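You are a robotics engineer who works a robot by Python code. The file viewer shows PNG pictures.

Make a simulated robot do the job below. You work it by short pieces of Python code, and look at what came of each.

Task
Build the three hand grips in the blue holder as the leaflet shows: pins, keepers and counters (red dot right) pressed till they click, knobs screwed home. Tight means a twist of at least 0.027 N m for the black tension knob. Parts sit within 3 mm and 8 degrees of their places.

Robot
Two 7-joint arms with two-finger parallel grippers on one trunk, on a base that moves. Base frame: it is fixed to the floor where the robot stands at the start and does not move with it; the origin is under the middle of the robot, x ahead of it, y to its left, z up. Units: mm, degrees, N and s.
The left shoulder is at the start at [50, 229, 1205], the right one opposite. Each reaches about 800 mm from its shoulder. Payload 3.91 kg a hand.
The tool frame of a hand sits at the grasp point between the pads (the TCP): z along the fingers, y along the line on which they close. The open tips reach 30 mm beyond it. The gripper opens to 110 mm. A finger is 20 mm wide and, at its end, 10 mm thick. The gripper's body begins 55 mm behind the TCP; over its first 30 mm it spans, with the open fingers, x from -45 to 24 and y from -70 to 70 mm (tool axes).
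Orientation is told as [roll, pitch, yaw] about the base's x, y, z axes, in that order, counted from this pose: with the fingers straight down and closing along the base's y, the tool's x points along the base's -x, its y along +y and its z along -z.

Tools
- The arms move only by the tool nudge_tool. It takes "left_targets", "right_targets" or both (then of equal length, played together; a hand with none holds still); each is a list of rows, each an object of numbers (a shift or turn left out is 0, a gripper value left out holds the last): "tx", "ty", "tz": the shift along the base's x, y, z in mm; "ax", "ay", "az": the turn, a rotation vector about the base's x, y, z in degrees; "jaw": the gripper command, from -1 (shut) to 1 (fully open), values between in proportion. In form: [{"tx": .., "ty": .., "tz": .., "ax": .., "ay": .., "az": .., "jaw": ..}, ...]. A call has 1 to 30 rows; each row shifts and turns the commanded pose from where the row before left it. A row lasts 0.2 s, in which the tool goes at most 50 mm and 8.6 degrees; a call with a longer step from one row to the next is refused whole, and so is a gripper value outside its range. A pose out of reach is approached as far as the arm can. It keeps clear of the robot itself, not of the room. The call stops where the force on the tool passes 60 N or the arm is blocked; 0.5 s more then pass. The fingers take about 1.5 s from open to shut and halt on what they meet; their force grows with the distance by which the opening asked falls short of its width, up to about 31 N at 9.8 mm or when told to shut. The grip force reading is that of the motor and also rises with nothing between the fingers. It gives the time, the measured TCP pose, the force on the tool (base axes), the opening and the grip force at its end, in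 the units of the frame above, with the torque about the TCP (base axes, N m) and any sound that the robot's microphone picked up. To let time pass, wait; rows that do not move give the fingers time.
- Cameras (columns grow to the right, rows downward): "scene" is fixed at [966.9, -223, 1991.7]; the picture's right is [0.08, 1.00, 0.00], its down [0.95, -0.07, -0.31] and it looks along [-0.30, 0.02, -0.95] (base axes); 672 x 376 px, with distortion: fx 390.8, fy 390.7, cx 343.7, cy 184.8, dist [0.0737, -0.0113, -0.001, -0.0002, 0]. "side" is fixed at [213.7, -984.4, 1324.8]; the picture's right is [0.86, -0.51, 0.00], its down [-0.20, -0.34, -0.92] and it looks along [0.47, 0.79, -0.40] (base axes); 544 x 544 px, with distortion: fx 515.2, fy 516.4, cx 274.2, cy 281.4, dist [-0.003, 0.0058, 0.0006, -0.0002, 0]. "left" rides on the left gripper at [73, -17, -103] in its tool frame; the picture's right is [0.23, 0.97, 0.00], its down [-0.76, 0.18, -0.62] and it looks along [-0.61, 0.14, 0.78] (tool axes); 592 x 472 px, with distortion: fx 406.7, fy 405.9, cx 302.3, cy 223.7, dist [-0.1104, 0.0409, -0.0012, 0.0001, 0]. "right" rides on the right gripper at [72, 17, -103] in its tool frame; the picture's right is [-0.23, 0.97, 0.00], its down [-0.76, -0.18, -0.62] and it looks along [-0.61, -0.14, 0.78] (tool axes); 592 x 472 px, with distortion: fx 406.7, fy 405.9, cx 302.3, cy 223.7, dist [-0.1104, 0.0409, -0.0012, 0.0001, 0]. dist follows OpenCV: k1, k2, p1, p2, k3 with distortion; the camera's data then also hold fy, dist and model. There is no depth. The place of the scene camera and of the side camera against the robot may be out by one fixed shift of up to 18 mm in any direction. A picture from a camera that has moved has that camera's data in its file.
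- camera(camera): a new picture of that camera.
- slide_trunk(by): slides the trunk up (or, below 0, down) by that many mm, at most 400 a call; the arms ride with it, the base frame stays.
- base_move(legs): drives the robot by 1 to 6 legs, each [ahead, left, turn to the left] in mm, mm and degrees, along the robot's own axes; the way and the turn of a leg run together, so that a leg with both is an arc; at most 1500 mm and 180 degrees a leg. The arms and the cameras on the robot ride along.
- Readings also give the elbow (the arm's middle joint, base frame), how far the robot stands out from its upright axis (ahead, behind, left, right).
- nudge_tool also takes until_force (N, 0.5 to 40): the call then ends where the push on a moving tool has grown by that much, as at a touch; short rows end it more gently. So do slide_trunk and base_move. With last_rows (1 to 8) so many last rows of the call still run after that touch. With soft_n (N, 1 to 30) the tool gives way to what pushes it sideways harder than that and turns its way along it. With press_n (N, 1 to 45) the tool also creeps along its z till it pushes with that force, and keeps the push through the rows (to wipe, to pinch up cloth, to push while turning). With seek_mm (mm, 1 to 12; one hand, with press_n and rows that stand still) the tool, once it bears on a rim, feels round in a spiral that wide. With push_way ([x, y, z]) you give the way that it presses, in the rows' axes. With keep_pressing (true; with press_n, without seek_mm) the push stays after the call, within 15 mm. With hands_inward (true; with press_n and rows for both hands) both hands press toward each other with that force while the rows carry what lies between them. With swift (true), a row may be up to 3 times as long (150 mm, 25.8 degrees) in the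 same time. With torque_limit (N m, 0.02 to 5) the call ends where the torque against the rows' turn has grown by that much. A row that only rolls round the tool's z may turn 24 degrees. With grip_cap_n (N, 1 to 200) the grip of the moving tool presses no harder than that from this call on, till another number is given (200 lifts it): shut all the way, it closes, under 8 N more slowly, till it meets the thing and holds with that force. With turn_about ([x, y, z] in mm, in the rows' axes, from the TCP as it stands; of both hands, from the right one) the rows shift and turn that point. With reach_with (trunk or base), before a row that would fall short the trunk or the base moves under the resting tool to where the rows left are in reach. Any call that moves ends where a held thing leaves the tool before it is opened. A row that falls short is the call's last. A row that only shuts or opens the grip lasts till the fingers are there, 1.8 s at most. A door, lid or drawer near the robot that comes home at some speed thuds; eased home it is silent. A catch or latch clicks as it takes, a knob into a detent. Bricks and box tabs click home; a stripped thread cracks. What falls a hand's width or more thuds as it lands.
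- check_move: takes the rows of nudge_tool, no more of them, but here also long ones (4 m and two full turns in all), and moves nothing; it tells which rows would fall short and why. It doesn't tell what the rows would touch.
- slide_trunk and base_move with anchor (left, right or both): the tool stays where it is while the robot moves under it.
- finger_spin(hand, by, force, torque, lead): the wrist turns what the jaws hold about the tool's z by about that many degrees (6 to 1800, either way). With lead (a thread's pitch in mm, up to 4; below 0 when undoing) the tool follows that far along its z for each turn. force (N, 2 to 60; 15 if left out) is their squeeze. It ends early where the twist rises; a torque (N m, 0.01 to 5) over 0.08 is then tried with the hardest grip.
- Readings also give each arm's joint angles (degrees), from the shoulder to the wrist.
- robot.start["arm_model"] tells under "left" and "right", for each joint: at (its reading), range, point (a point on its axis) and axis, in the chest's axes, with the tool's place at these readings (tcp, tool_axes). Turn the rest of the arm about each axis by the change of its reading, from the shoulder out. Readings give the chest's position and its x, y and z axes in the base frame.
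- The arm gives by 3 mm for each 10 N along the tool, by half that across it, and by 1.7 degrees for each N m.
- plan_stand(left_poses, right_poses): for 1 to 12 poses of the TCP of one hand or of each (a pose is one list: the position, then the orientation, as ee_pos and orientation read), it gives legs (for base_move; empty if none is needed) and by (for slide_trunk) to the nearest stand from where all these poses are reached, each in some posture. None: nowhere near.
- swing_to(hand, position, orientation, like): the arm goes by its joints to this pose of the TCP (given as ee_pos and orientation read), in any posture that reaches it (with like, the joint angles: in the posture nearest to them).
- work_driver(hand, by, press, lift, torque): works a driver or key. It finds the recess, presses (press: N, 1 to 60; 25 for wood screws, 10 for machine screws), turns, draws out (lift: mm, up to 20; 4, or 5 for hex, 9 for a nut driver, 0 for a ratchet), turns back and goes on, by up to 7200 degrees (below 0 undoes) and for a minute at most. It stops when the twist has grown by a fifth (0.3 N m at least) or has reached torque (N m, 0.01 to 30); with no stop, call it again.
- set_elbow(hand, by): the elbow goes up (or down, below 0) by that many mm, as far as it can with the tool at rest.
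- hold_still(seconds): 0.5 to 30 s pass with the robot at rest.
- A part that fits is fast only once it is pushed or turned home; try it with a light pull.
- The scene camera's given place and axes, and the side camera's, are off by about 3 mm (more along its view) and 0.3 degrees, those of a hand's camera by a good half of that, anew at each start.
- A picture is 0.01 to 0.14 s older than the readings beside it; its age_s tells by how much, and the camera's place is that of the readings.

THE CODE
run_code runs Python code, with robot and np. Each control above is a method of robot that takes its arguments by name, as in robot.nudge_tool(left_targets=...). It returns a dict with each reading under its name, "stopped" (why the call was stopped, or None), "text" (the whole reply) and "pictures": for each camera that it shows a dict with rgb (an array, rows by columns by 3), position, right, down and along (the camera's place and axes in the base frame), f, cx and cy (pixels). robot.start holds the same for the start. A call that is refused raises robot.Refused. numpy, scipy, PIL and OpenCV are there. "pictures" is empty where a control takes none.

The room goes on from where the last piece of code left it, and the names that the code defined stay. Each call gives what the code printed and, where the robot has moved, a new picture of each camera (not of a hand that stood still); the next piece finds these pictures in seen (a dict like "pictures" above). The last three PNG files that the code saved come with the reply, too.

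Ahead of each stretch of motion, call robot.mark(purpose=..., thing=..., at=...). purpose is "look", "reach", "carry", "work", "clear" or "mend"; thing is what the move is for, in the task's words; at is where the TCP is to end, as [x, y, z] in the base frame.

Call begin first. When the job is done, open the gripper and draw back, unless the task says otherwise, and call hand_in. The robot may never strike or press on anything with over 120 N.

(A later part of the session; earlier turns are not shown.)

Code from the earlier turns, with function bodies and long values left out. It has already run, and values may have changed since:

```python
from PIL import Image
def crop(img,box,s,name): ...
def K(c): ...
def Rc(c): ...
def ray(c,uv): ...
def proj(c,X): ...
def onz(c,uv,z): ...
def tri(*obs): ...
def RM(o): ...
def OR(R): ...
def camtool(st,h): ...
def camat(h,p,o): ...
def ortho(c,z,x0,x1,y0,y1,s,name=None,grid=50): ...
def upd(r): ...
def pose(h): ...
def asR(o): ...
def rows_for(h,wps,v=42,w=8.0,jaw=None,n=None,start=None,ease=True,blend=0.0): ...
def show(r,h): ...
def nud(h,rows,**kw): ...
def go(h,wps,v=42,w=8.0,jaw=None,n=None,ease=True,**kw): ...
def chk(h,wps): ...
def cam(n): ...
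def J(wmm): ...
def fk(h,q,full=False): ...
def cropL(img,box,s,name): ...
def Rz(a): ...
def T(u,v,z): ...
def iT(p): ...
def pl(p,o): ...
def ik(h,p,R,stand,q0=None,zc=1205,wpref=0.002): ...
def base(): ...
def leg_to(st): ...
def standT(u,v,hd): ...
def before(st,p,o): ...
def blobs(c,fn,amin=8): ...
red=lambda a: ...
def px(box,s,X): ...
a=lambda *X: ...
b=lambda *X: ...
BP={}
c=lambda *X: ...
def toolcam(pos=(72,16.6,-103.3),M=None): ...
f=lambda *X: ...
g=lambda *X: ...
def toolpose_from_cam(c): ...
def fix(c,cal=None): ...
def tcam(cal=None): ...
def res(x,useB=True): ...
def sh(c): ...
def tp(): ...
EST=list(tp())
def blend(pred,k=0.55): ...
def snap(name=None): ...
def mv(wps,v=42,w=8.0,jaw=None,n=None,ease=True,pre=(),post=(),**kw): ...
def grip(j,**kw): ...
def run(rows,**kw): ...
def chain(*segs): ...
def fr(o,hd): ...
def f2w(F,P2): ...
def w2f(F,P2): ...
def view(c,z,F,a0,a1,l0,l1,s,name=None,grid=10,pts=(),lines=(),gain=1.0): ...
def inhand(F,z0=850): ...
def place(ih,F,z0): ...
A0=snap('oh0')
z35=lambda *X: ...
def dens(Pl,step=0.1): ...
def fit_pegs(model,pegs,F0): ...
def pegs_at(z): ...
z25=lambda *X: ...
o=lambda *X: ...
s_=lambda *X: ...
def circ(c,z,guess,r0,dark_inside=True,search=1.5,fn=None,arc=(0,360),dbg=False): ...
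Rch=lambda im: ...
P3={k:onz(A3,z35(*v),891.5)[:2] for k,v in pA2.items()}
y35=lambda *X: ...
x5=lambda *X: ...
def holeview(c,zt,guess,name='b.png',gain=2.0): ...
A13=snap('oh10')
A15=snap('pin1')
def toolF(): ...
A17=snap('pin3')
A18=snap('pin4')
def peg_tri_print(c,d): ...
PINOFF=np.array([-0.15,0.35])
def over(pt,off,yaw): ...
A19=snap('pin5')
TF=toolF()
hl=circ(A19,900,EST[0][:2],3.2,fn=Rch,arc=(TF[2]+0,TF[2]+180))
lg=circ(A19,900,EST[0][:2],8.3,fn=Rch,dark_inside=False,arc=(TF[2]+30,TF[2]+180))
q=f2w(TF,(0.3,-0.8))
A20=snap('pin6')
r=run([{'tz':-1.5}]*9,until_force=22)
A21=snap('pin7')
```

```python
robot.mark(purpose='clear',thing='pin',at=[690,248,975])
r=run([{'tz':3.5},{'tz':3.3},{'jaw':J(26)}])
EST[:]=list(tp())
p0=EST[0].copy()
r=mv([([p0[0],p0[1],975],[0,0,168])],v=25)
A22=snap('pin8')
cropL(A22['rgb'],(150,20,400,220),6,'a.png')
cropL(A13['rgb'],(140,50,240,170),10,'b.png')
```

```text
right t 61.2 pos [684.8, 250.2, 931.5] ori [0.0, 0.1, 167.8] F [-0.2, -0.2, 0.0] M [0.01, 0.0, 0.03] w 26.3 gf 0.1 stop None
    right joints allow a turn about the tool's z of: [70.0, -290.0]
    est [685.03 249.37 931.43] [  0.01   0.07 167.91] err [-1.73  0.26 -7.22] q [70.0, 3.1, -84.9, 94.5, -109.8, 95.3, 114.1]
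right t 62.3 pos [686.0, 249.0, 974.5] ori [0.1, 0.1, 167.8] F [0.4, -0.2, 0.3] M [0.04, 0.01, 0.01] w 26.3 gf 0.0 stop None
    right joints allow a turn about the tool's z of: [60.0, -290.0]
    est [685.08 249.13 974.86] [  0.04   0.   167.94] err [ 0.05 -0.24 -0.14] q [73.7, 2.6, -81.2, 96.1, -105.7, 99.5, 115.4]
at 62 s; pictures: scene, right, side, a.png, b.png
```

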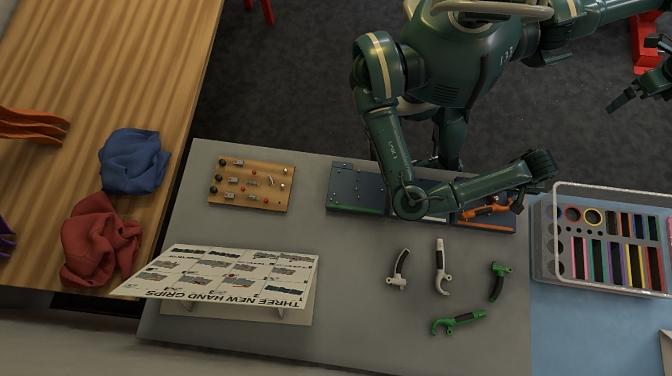

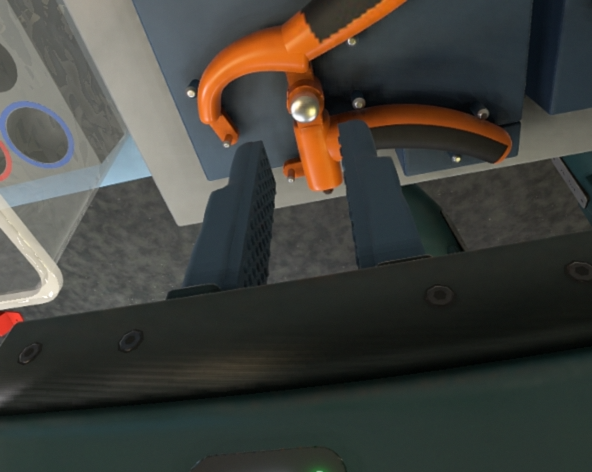

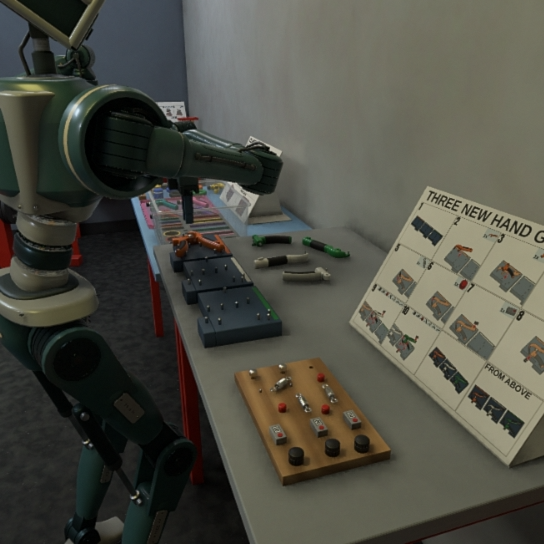

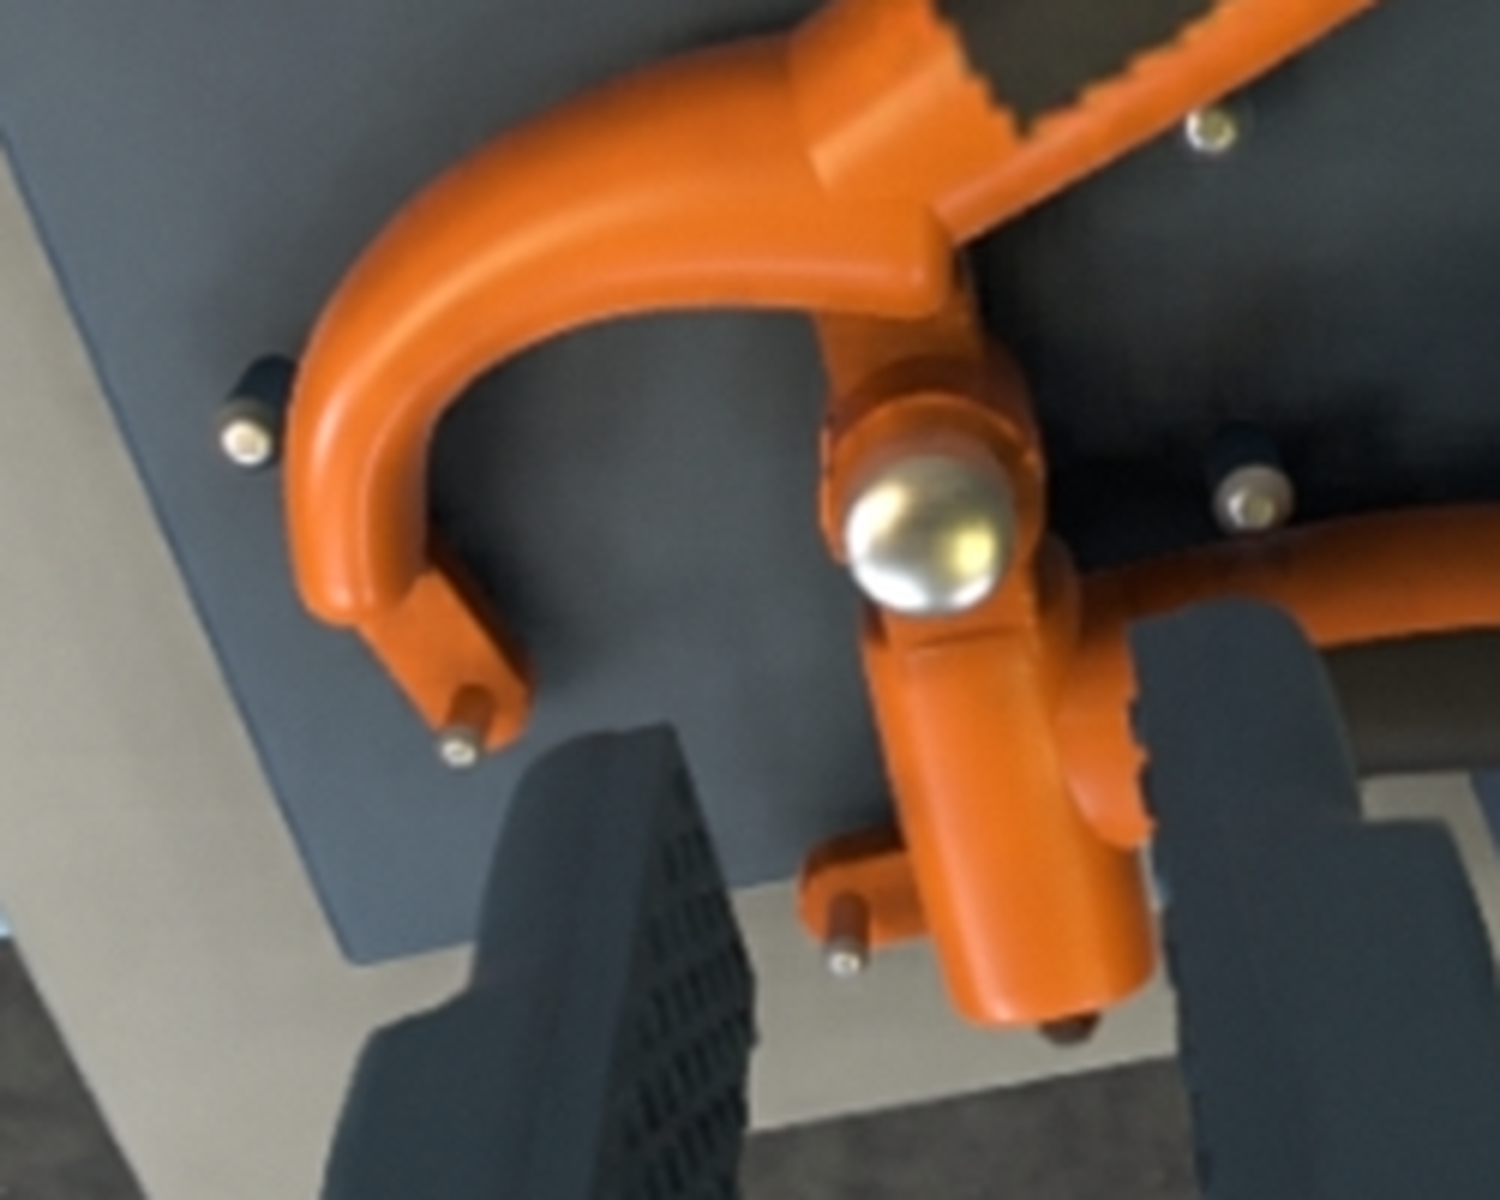

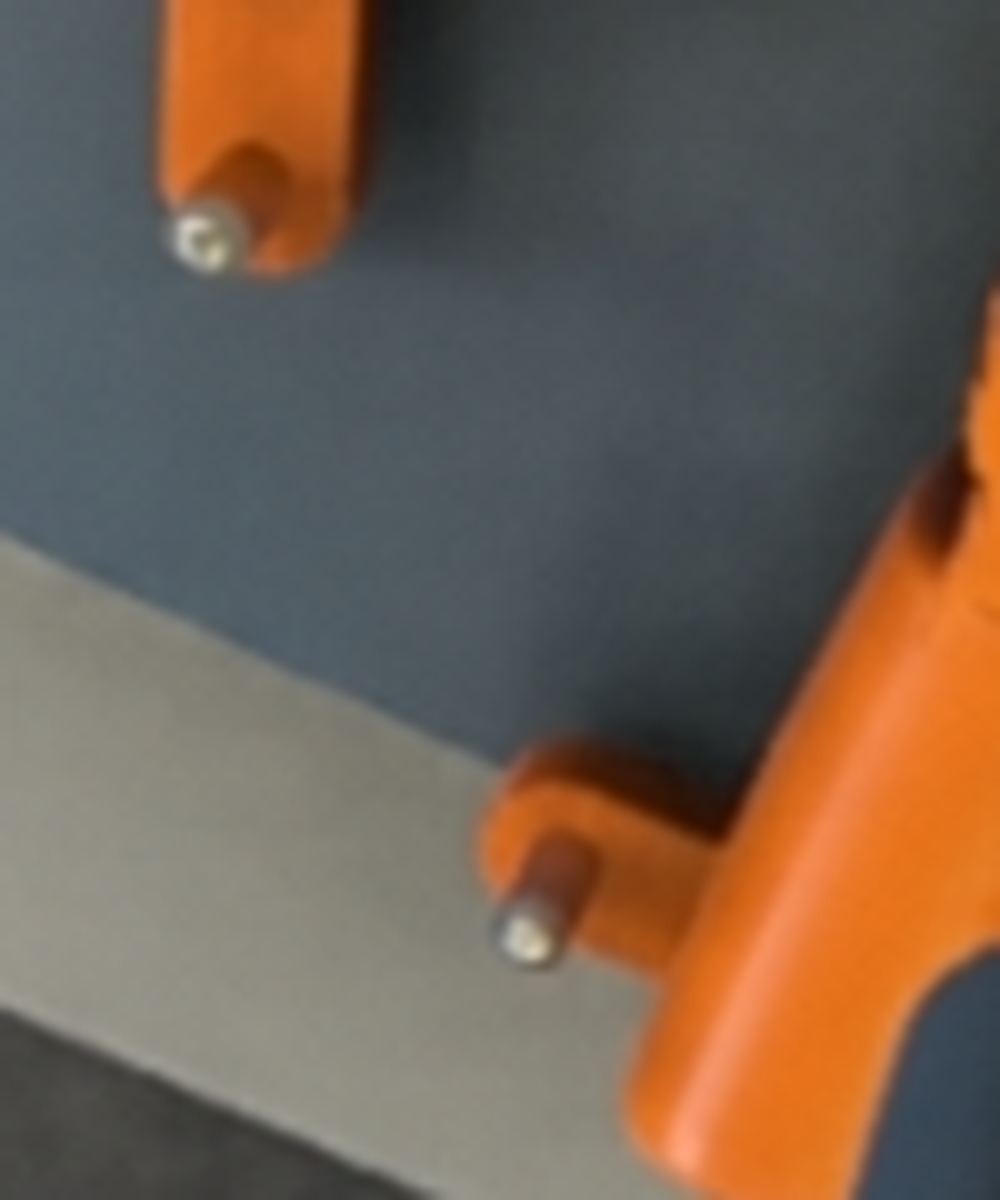

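```python
w6=lambda *X:px((150,20),6,X);w10=lambda *X:px((140,50),10,X)
print(*tri((A22,w6(459,749)),(A13,w10(207,240))));print(*tri((A22,w6(845,962)),(A13,w10(526,937))))
print('base',*tri((A22,w6(474,708)),(A13,w10(250,180))));print('base',*tri((A22,w6(848,905)),(A13,w10(563,862))))
print('hookpeg',*tri((A22,w6(245,442)),(A13,z25(409,15))),*tri((A22,w6(245,442)),(A0,z35(486,15))))
for z in(897,898,899):
    p1,p2=onz(A22,[w6(459,749),w6(845,962)],z);print(z,p1,p2,np.linalg.norm(p1-p2),np.degrees(np.arctan2(*(p2-p1)[1::-1])))
Fs=fr((BP['s3a']+BP['s3b'])/2,np.degrees(np.arctan2(*(BP['s3a']-BP['s3b'])[1::-1])));print(Fs)
i1=view(A15,871.3,Fs,-28,28,-10,10,25,grid=2);i2=view(A17,871.3,Fs,-28,28,-10,10,25,grid=2)
Image.fromarray(np.vstack([i1,i2])).save('a.png')
```

```text
[684.19 291.67 898.84] [array([-0.2, -0.9]), array([-0.4,  0.9])]
[651.65 272.86 897.15] [array([-0.3, -1.1]), array([-0.4,  1.1])]
base [683.59 292.27 889.44] [array([-0.4, -1.2]), array([-0.5,  1.3])]
base [651.47 272.81 887.82] [array([-0.2, -0.7]), array([-0.3,  0.6])]
hookpeg [712.57 294.28 895.18] [array([-0.2, -0.8]), array([-0.3,  0.9])] [712.76 294.63 893.83] [array([-0.4, -1.9]), array([-2.1, -0.3])]
897 [683.01 292.57 897.  ] [650.87 273.08 897.  ] 37.59106234408311 -148.76331432154797
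898 [683.39 292.16 898.  ] [651.43 272.78 898.  ] 37.3821732184136 -148.7633143215479
899 [683.77 291.75 899.  ] [651.99 272.48 899.  ] 37.17328409274418 -148.7633143215479
[ 616.51 -466.62 -106.35]
at 62 s; pictures: a.png
```

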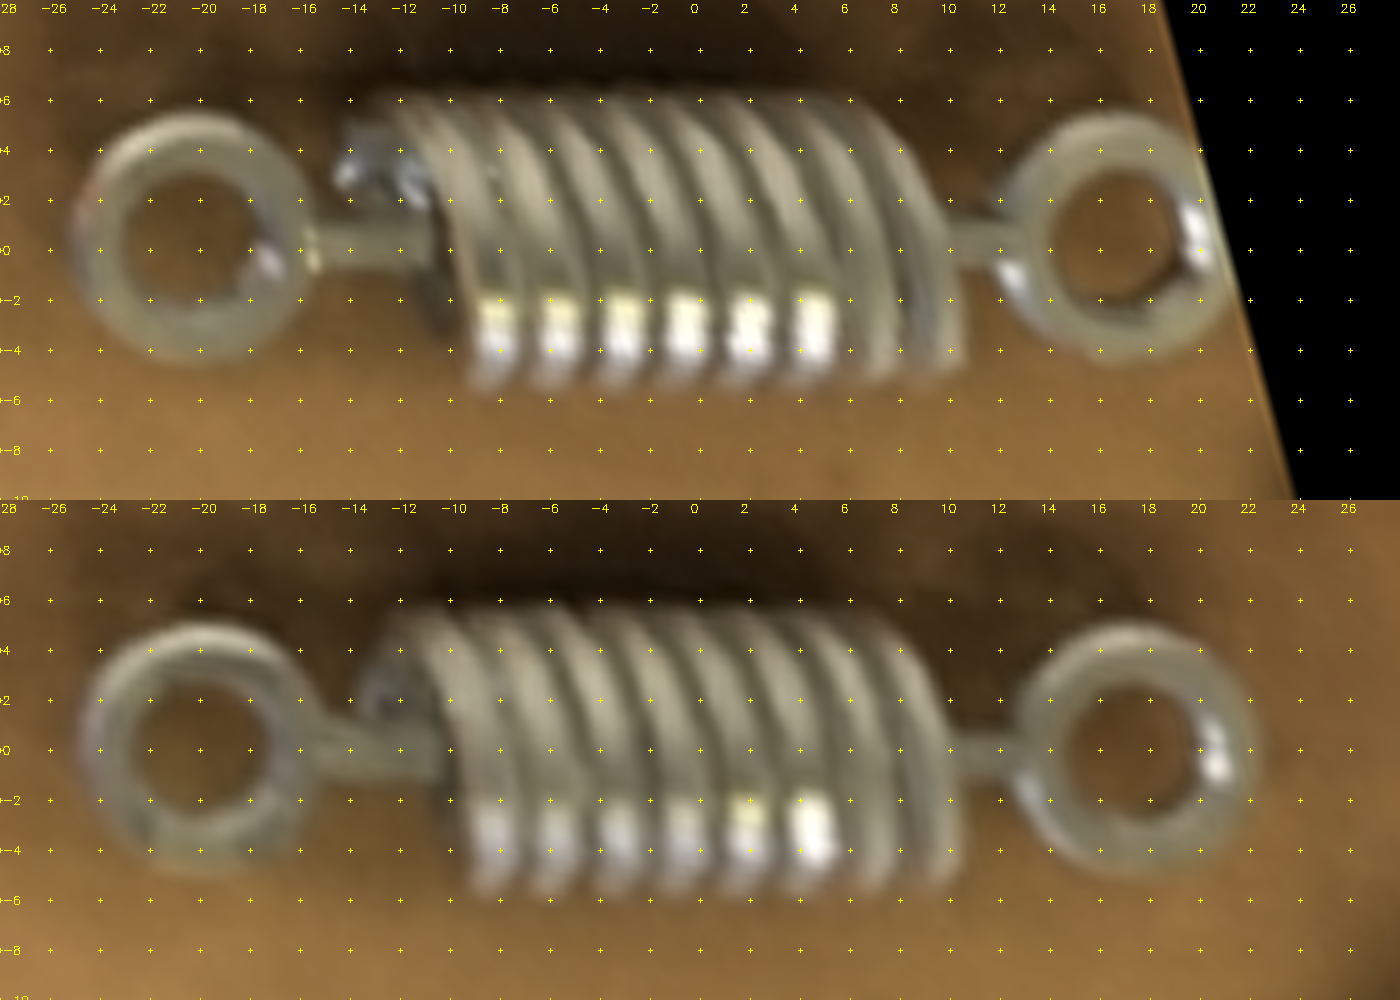

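```python
POSTS=onz(A22,[w6(459,749),w6(845,962)],898.3)
cs=f2w(Fs,(-1.5,0.2));gq=f2w(Fs,(-4.0,0.2));print(cs,gq)
robot.mark(purpose='reach',thing='spring',at=[float(gq[0]),float(gq[1]),898])
r=mv([([680,-100,975],[0,0,-150]),([635,-410,950],[0,0,-110]),([gq[0],gq[1],928],[0,0,-106.5])],jaw=J(24))
A23=snap('spr0');TF=toolF()
view(A23,871.3,TF,-25,25,-35,30,18,'a.png',grid=5);
```

```text
[ 617.13 -465.24] [ 617.83 -462.84]
right t 66.6 pos [619.4, -463.4, 928.2] ori [0.2, 0.0, -106.8] F [-0.4, -0.1, -0.5] M [-0.02, 0.0, -0.02] w 24.3 gf 0.1 stop None
    right joints allow a turn about the tool's z of: [360.0, -90.0]
    est [ 618.36 -463.26  928.55] [   0.08   -0.03 -106.65] err [ 0.53 -0.42  0.55] q [65.1, 123.8, -96.9, 105.7, -83.3, 59.7, -81.6]
at 67 s; pictures: scene, right, side, a.png
```

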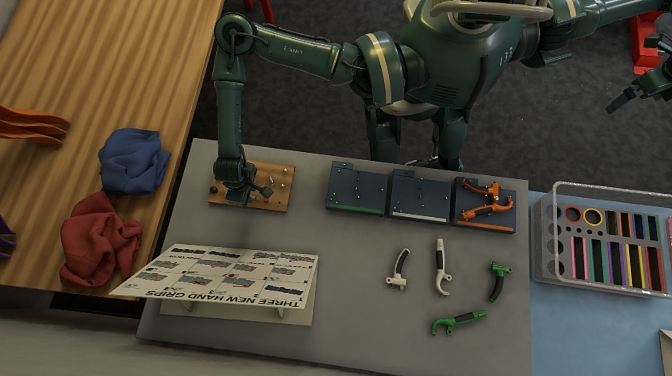

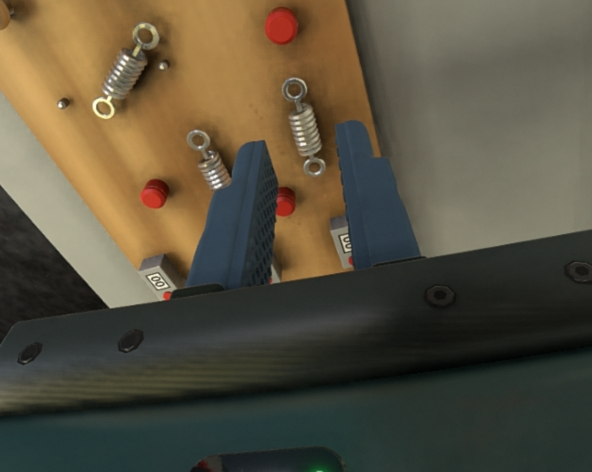

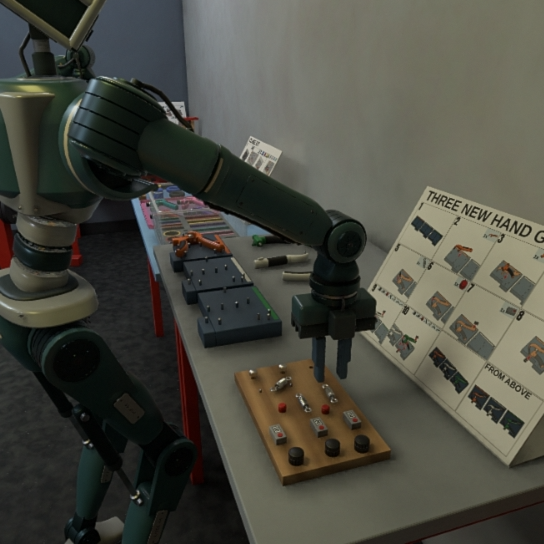

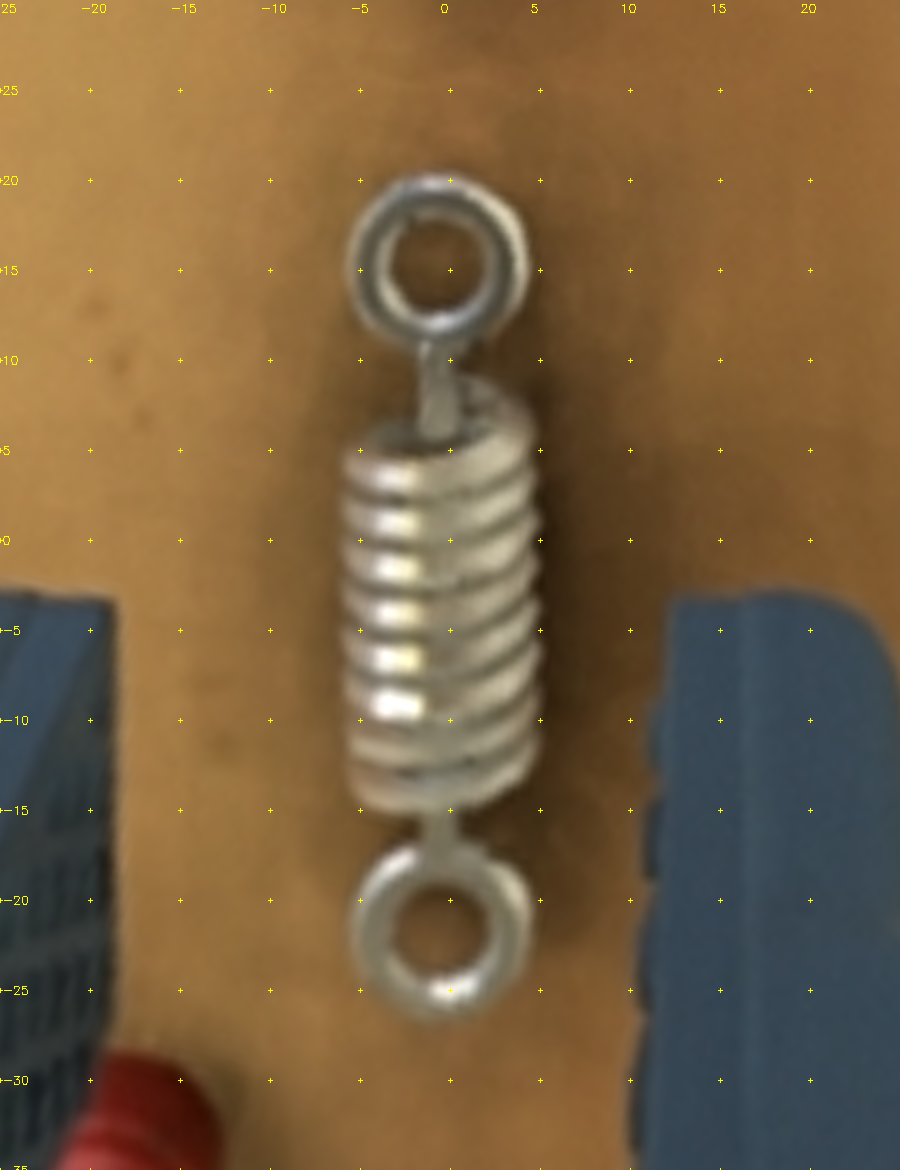

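```python
q=f2w(TF,(-0.55,-0.7));yw=OR(EST[1])[2]+0.3
r=mv([([q[0],q[1],898],[0,0,yw])],v=14)
A24=snap('spr1');TF=toolF()
i1=view(A24,871.3,TF,-20,20,-35,30,16,grid=5)
r=grip(-1)
A25=snap('spr2');TF=toolF();ZG=EST[0][2]
i2=view(A25,871.3,TF,-20,20,-35,30,16,grid=5)
Image.fromarray(np.hstack([i1,i2])).save('a.png')
```

```text
right t 67.7 pos [618.4, -463.2, 897.2] ori [0.1, -0.1, -106.3] F [0.0, -0.3, 1.2] M [0.0, -0.03, -0.04] w 24.3 gf 0.1 stop None
    right joints allow a turn about the tool's z of: [250.0, -90.0]
    est [ 617.96 -463.57  897.56] [   0.07   -0.08 -106.31] err [ 0.33  0.2  -0.44] q [64.6, 120.7, -101.8, 104.0, -84.5, 54.3, -81.2]
right t 68.5 pos [617.7, -463.6, 897.7] ori [0.1, -0.1, -106.3] F [-0.4, 0.4, -0.3] M [0.01, 0.0, 0.02] w 10.0 gf 31.0 stop None
    right joints allow a turn about the tool's z of: [250.0, -90.0]
at 69 s; pictures: scene, right, side, a.png
```

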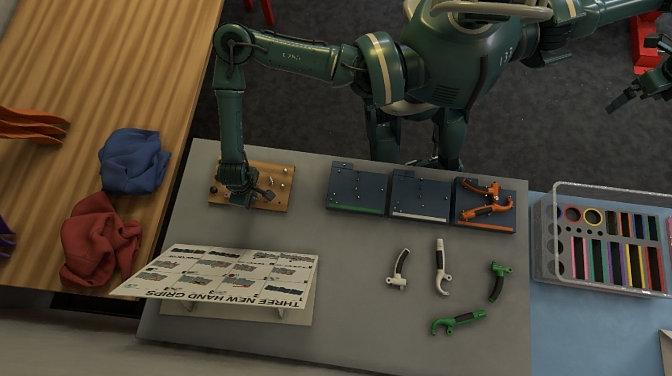

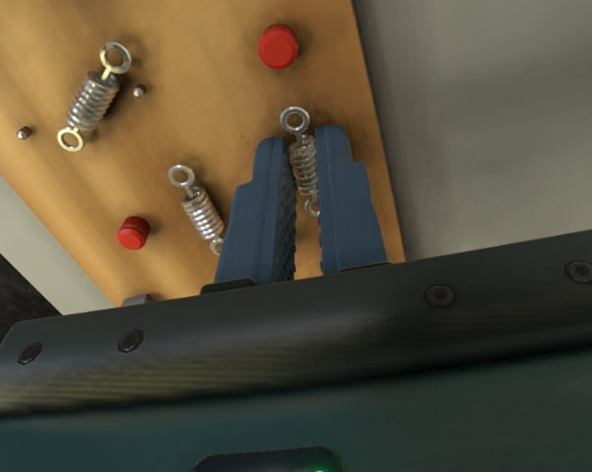

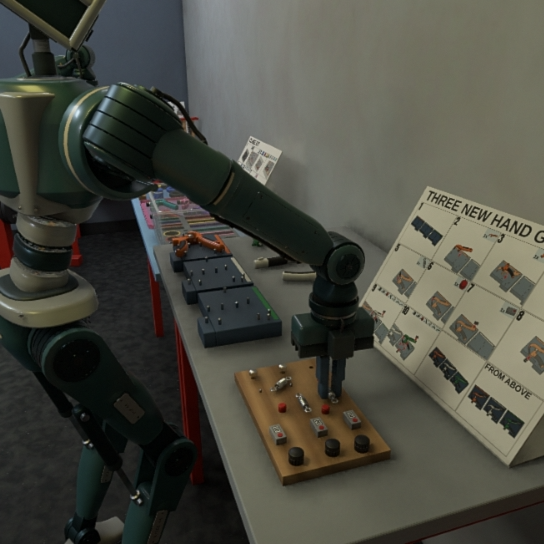

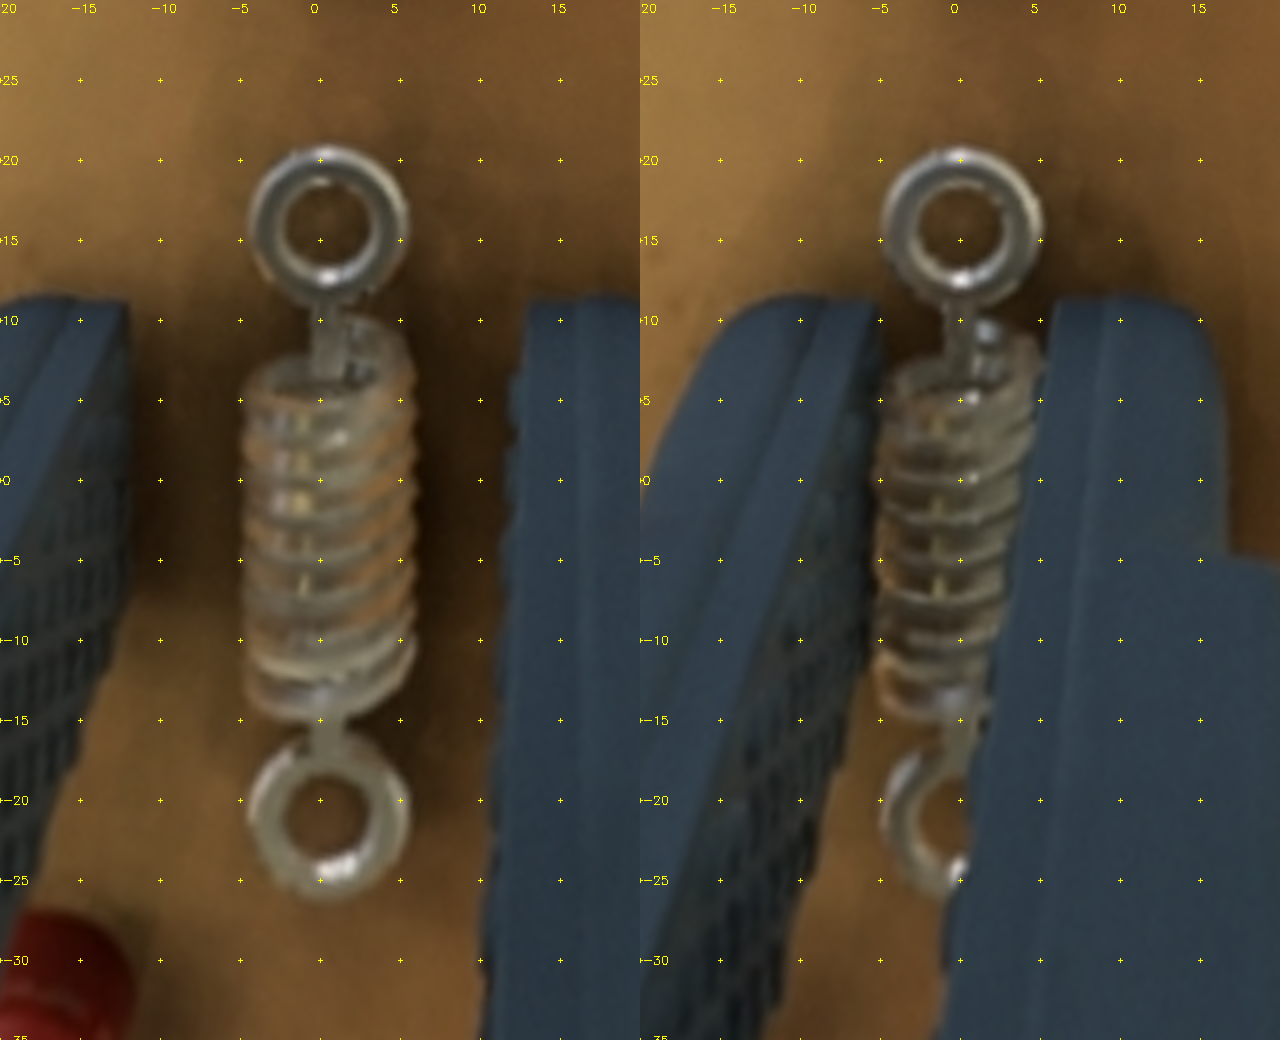

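```python
EYE=np.array([[0.05,15.85],[0.0,-21.1]]);EDZ=ZG-871.3
def spring_pose(posts):
    hd=np.degrees(np.arctan2(*(posts[1]-posts[0])[1::-1]))
    e=EYE[1]-EYE[0];hd-=np.degrees(np.arctan2(e[0],-e[1]))
    return over(posts.mean(0),EYE.mean(0),hd),hd
q,yw=spring_pose(POSTS);print(q,yw)
robot.mark(purpose='carry',thing='spring',at=[float(q[0]),float(q[1]),916])
p0=EST[0].copy()
r=mv([([p0[0],p0[1]+3,935],None),([660,-250,965],[0,0,-120]),([685,170,965],[0,0,-145]),([q[0],q[1],943],[0,0,yw])])
A26=snap('spr3');TF=toolF()
i1=view(A26,EST[0][2]-EDZ,TF,-20,20,-35,35,16,grid=5,pts=[list(EYE[0])+[2.9],list(EYE[1])+[2.9]])
i2=view(A26,898.3,TF,-20,20,-35,35,16,grid=5,pts=[list(EYE[0])+[2.0],list(EYE[1])+[2.0]])
Image.fromarray(np.hstack([i1,i2])).save('a.png')
```

```text
[669.78 283.75] -148.68578286749957
right t 73.0 pos [671.4, 282.6, 942.3] ori [0.1, 0.1, -148.7] F [-0.3, 0.8, -0.1] M [0.01, 0.03, 0.03] w 10.0 gf 31.2 stop None
    right joints allow a turn about the tool's z of: [110.0, -240.0]
    est [670.31 283.3  942.74] [   0.02    0.02 -148.68] err [ 0.54 -0.45 -0.26] q [71.1, -3.6, -84.3, 89.5, -109.1, 96.4, 72.0]
at 73 s; pictures: scene, right, side, a.png
```

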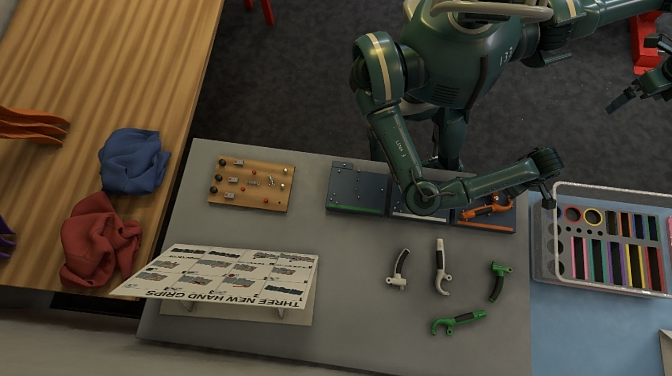

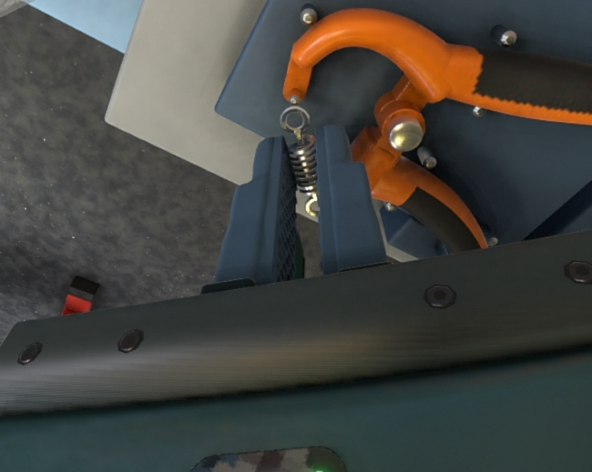

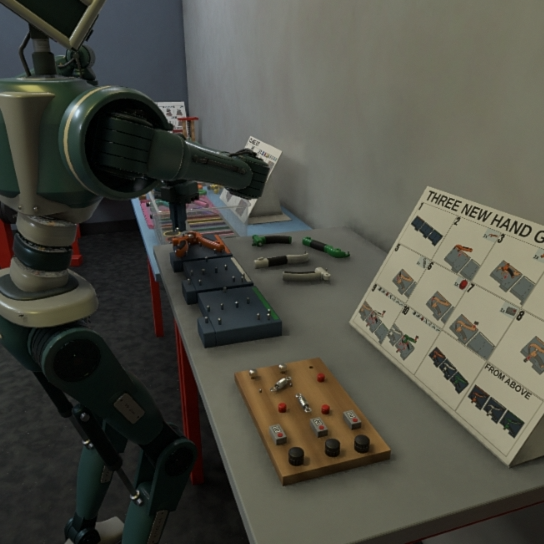

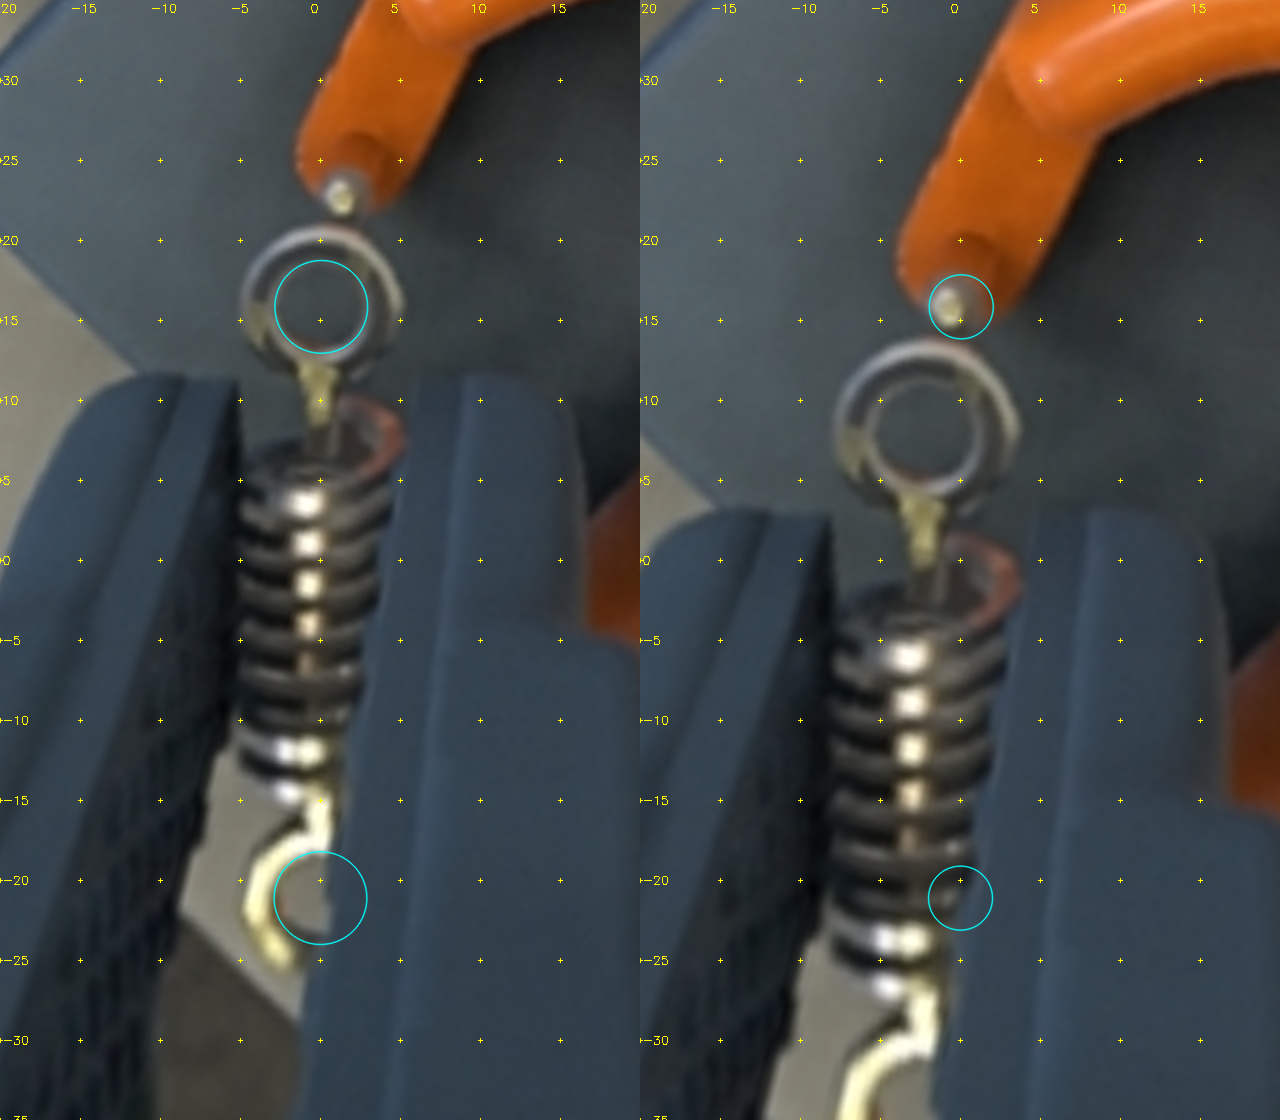

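```python
q=f2w(TF,(-0.6,-0.1))
r=run(chain(([([q[0],q[1],930],None)],dict(n=2)),([([q[0],q[1],914],None)],dict(n=6,ease=False))),until_force=3)
A27=snap('spr4');TF=toolF()
i1=view(A27,EST[0][2]-EDZ,TF,-20,25,-35,35,16,grid=5,pts=[list(EYE[0])+[2.9],list(EYE[1])+[2.9]],gain=1.4)
Image.fromarray(i1).save('a.png')
```

```text
right t 75.4 pos [670.2, 285.2, 918.1] ori [0.2, 0.1, -148.6] F [0.2, -0.4, 1.4] M [0.01, -0.02, 0.02] w 10.0 gf 30.6 stop stopped in row 8 (right hand): the force on the tool changed by as much as was asked; the commanded pose now lies on the row's line, as far along as the tool got
    right joints allow a turn about the tool's z of: [110.0, -240.0] | stopped in row 8 (right hand): the force on the tool changed by as much as was asked; the commanded pose now lies on the row's line, as far along as the tool got
    est [669.85 284.91 917.79] [   0.07    0.06 -148.58] err [-0.07  1.15  3.79] q [69.1, -3.7, -86.6, 87.9, -111.2, 93.8, 71.2]
at 75 s; pictures: scene, right, side, a.png
```

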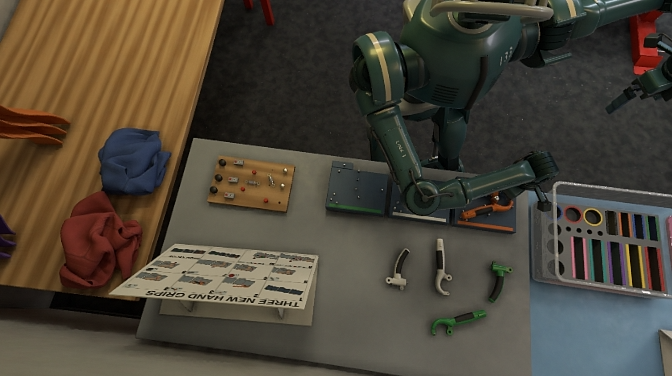

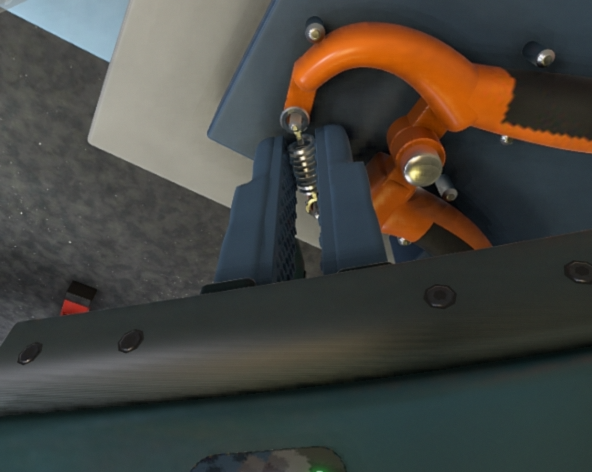

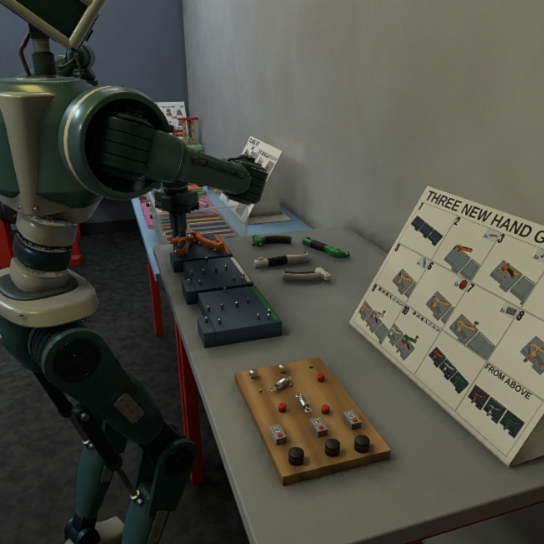

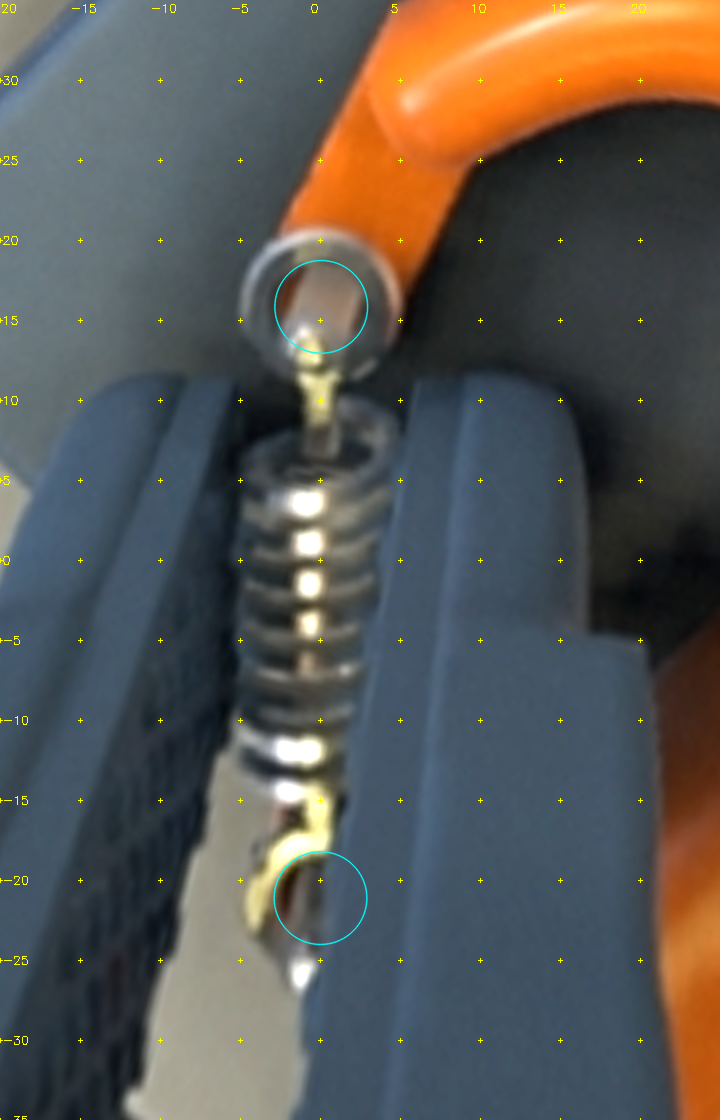

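```python
robot.mark(purpose='clear',thing='spring',at=[670,284,960])
r=grip(J(14.5))
p0=EST[0].copy()
r=run(chain(([([p0[0],p0[1],945],None)],dict(v=15)),([([p0[0]+8,p0[1]-8,962],None)],dict(n=2,jaw=J(26)))))
A28=snap('spr5')
cropL(A28['rgb'],(180,20,430,220),6,'a.png')
```

```text
right t 76.0 pos [670.0, 285.2, 918.0] ori [0.2, 0.1, -148.6] F [-0.7, -0.6, 0.0] M [0.0, -0.01, 0.01] w 15.0 gf 0.1 stop None
    right joints allow a turn about the tool's z of: [110.0, -240.0]
right t 77.4 pos [677.7, 276.1, 962.2] ori [0.1, 0.2, -148.7] F [-0.1, 0.4, 0.1] M [0.0, 0.02, -0.04] w 26.1 gf 0.0 stop None
    right joints allow a turn about the tool's z of: [110.0, -240.0]
    est [677.61 276.39 961.71] [   0.08    0.14 -148.62] err [-0.16 -0.51 -0.29] q [72.9, -2.1, -82.6, 91.0, -107.3, 97.9, 71.8]
at 77 s; pictures: scene, right, side, a.png
```

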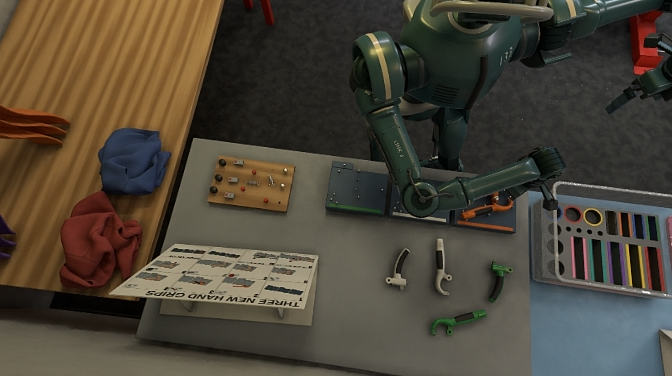

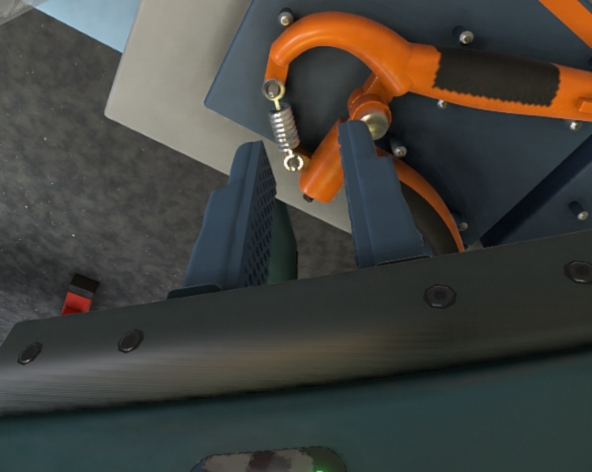

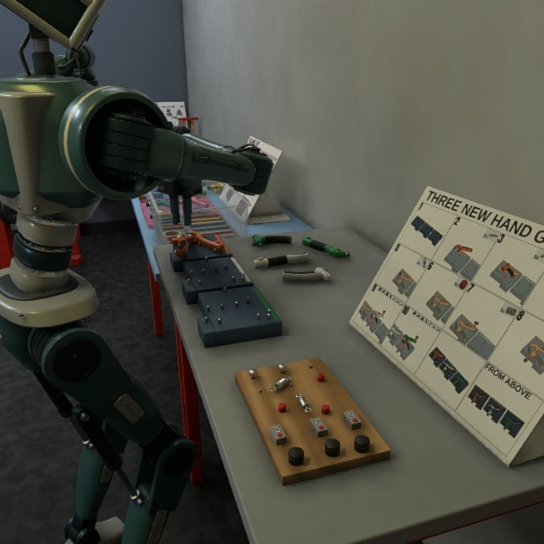

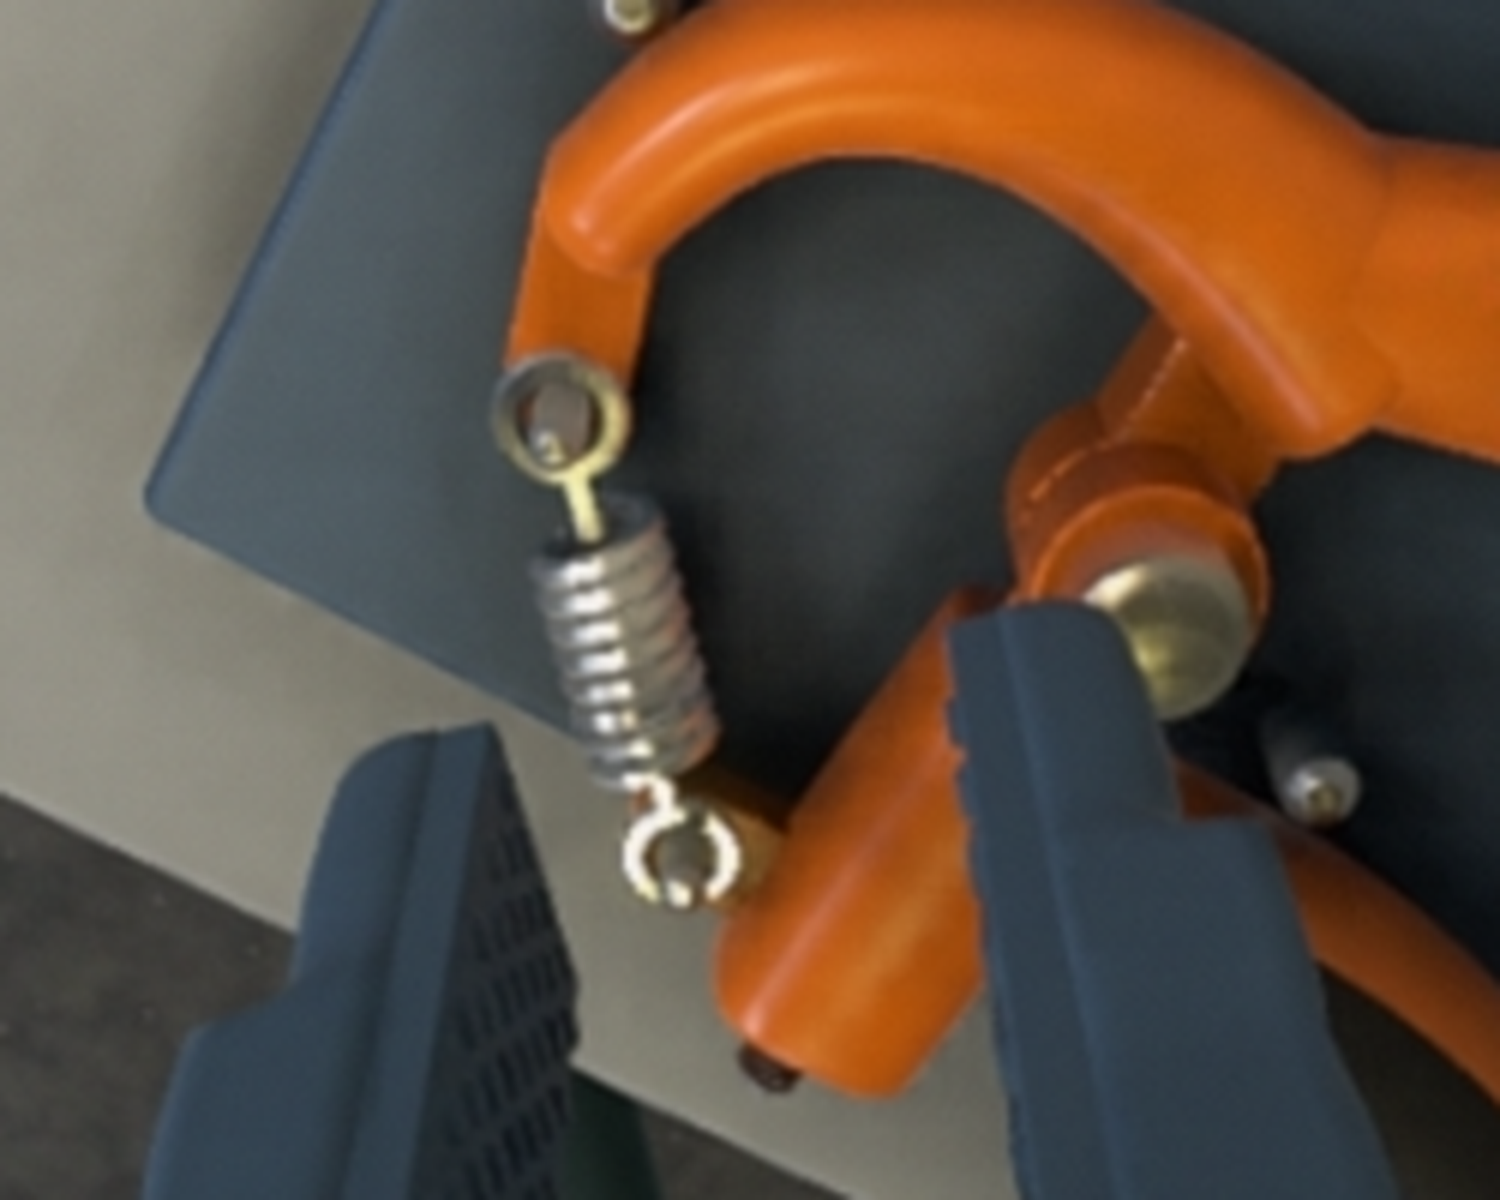

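```python
PH=onz(A28,px((180,20),6,(546,444)),898.3);print(PH)
robot.mark(purpose='reach',thing='keeper',at=[630,-425,900])
r=mv([([680,100,968],[0,0,-152]),([655,-300,960],[0,0,-157]),([630.5,-424.8,928],[0,0,-157])])
A29=snap('kp0');TF=toolF()
view(A29,874.4,TF,-20,20,-15,20,25,'a.png',grid=5,pts=[(0,0,4.3),(0,0,5.7)]);
```

```text
[683.51 293.22 898.3 ]
right t 81.5 pos [629.2, -424.0, 927.3] ori [0.0, -0.1, -156.7] F [-0.2, 1.1, 0.1] M [0.0, 0.0, 0.0] w 26.1 gf 0.0 stop None
    right joints allow a turn about the tool's z of: [190.0, -150.0]
    est [ 629.85 -424.32  927.44] [  -0.02   -0.14 -156.87] err [-0.65  0.48 -0.56] q [60.1, 122.4, -93.1, 112.4, -85.4, 57.9, -22.5]
at 81 s; pictures: scene, right, side, a.png
```

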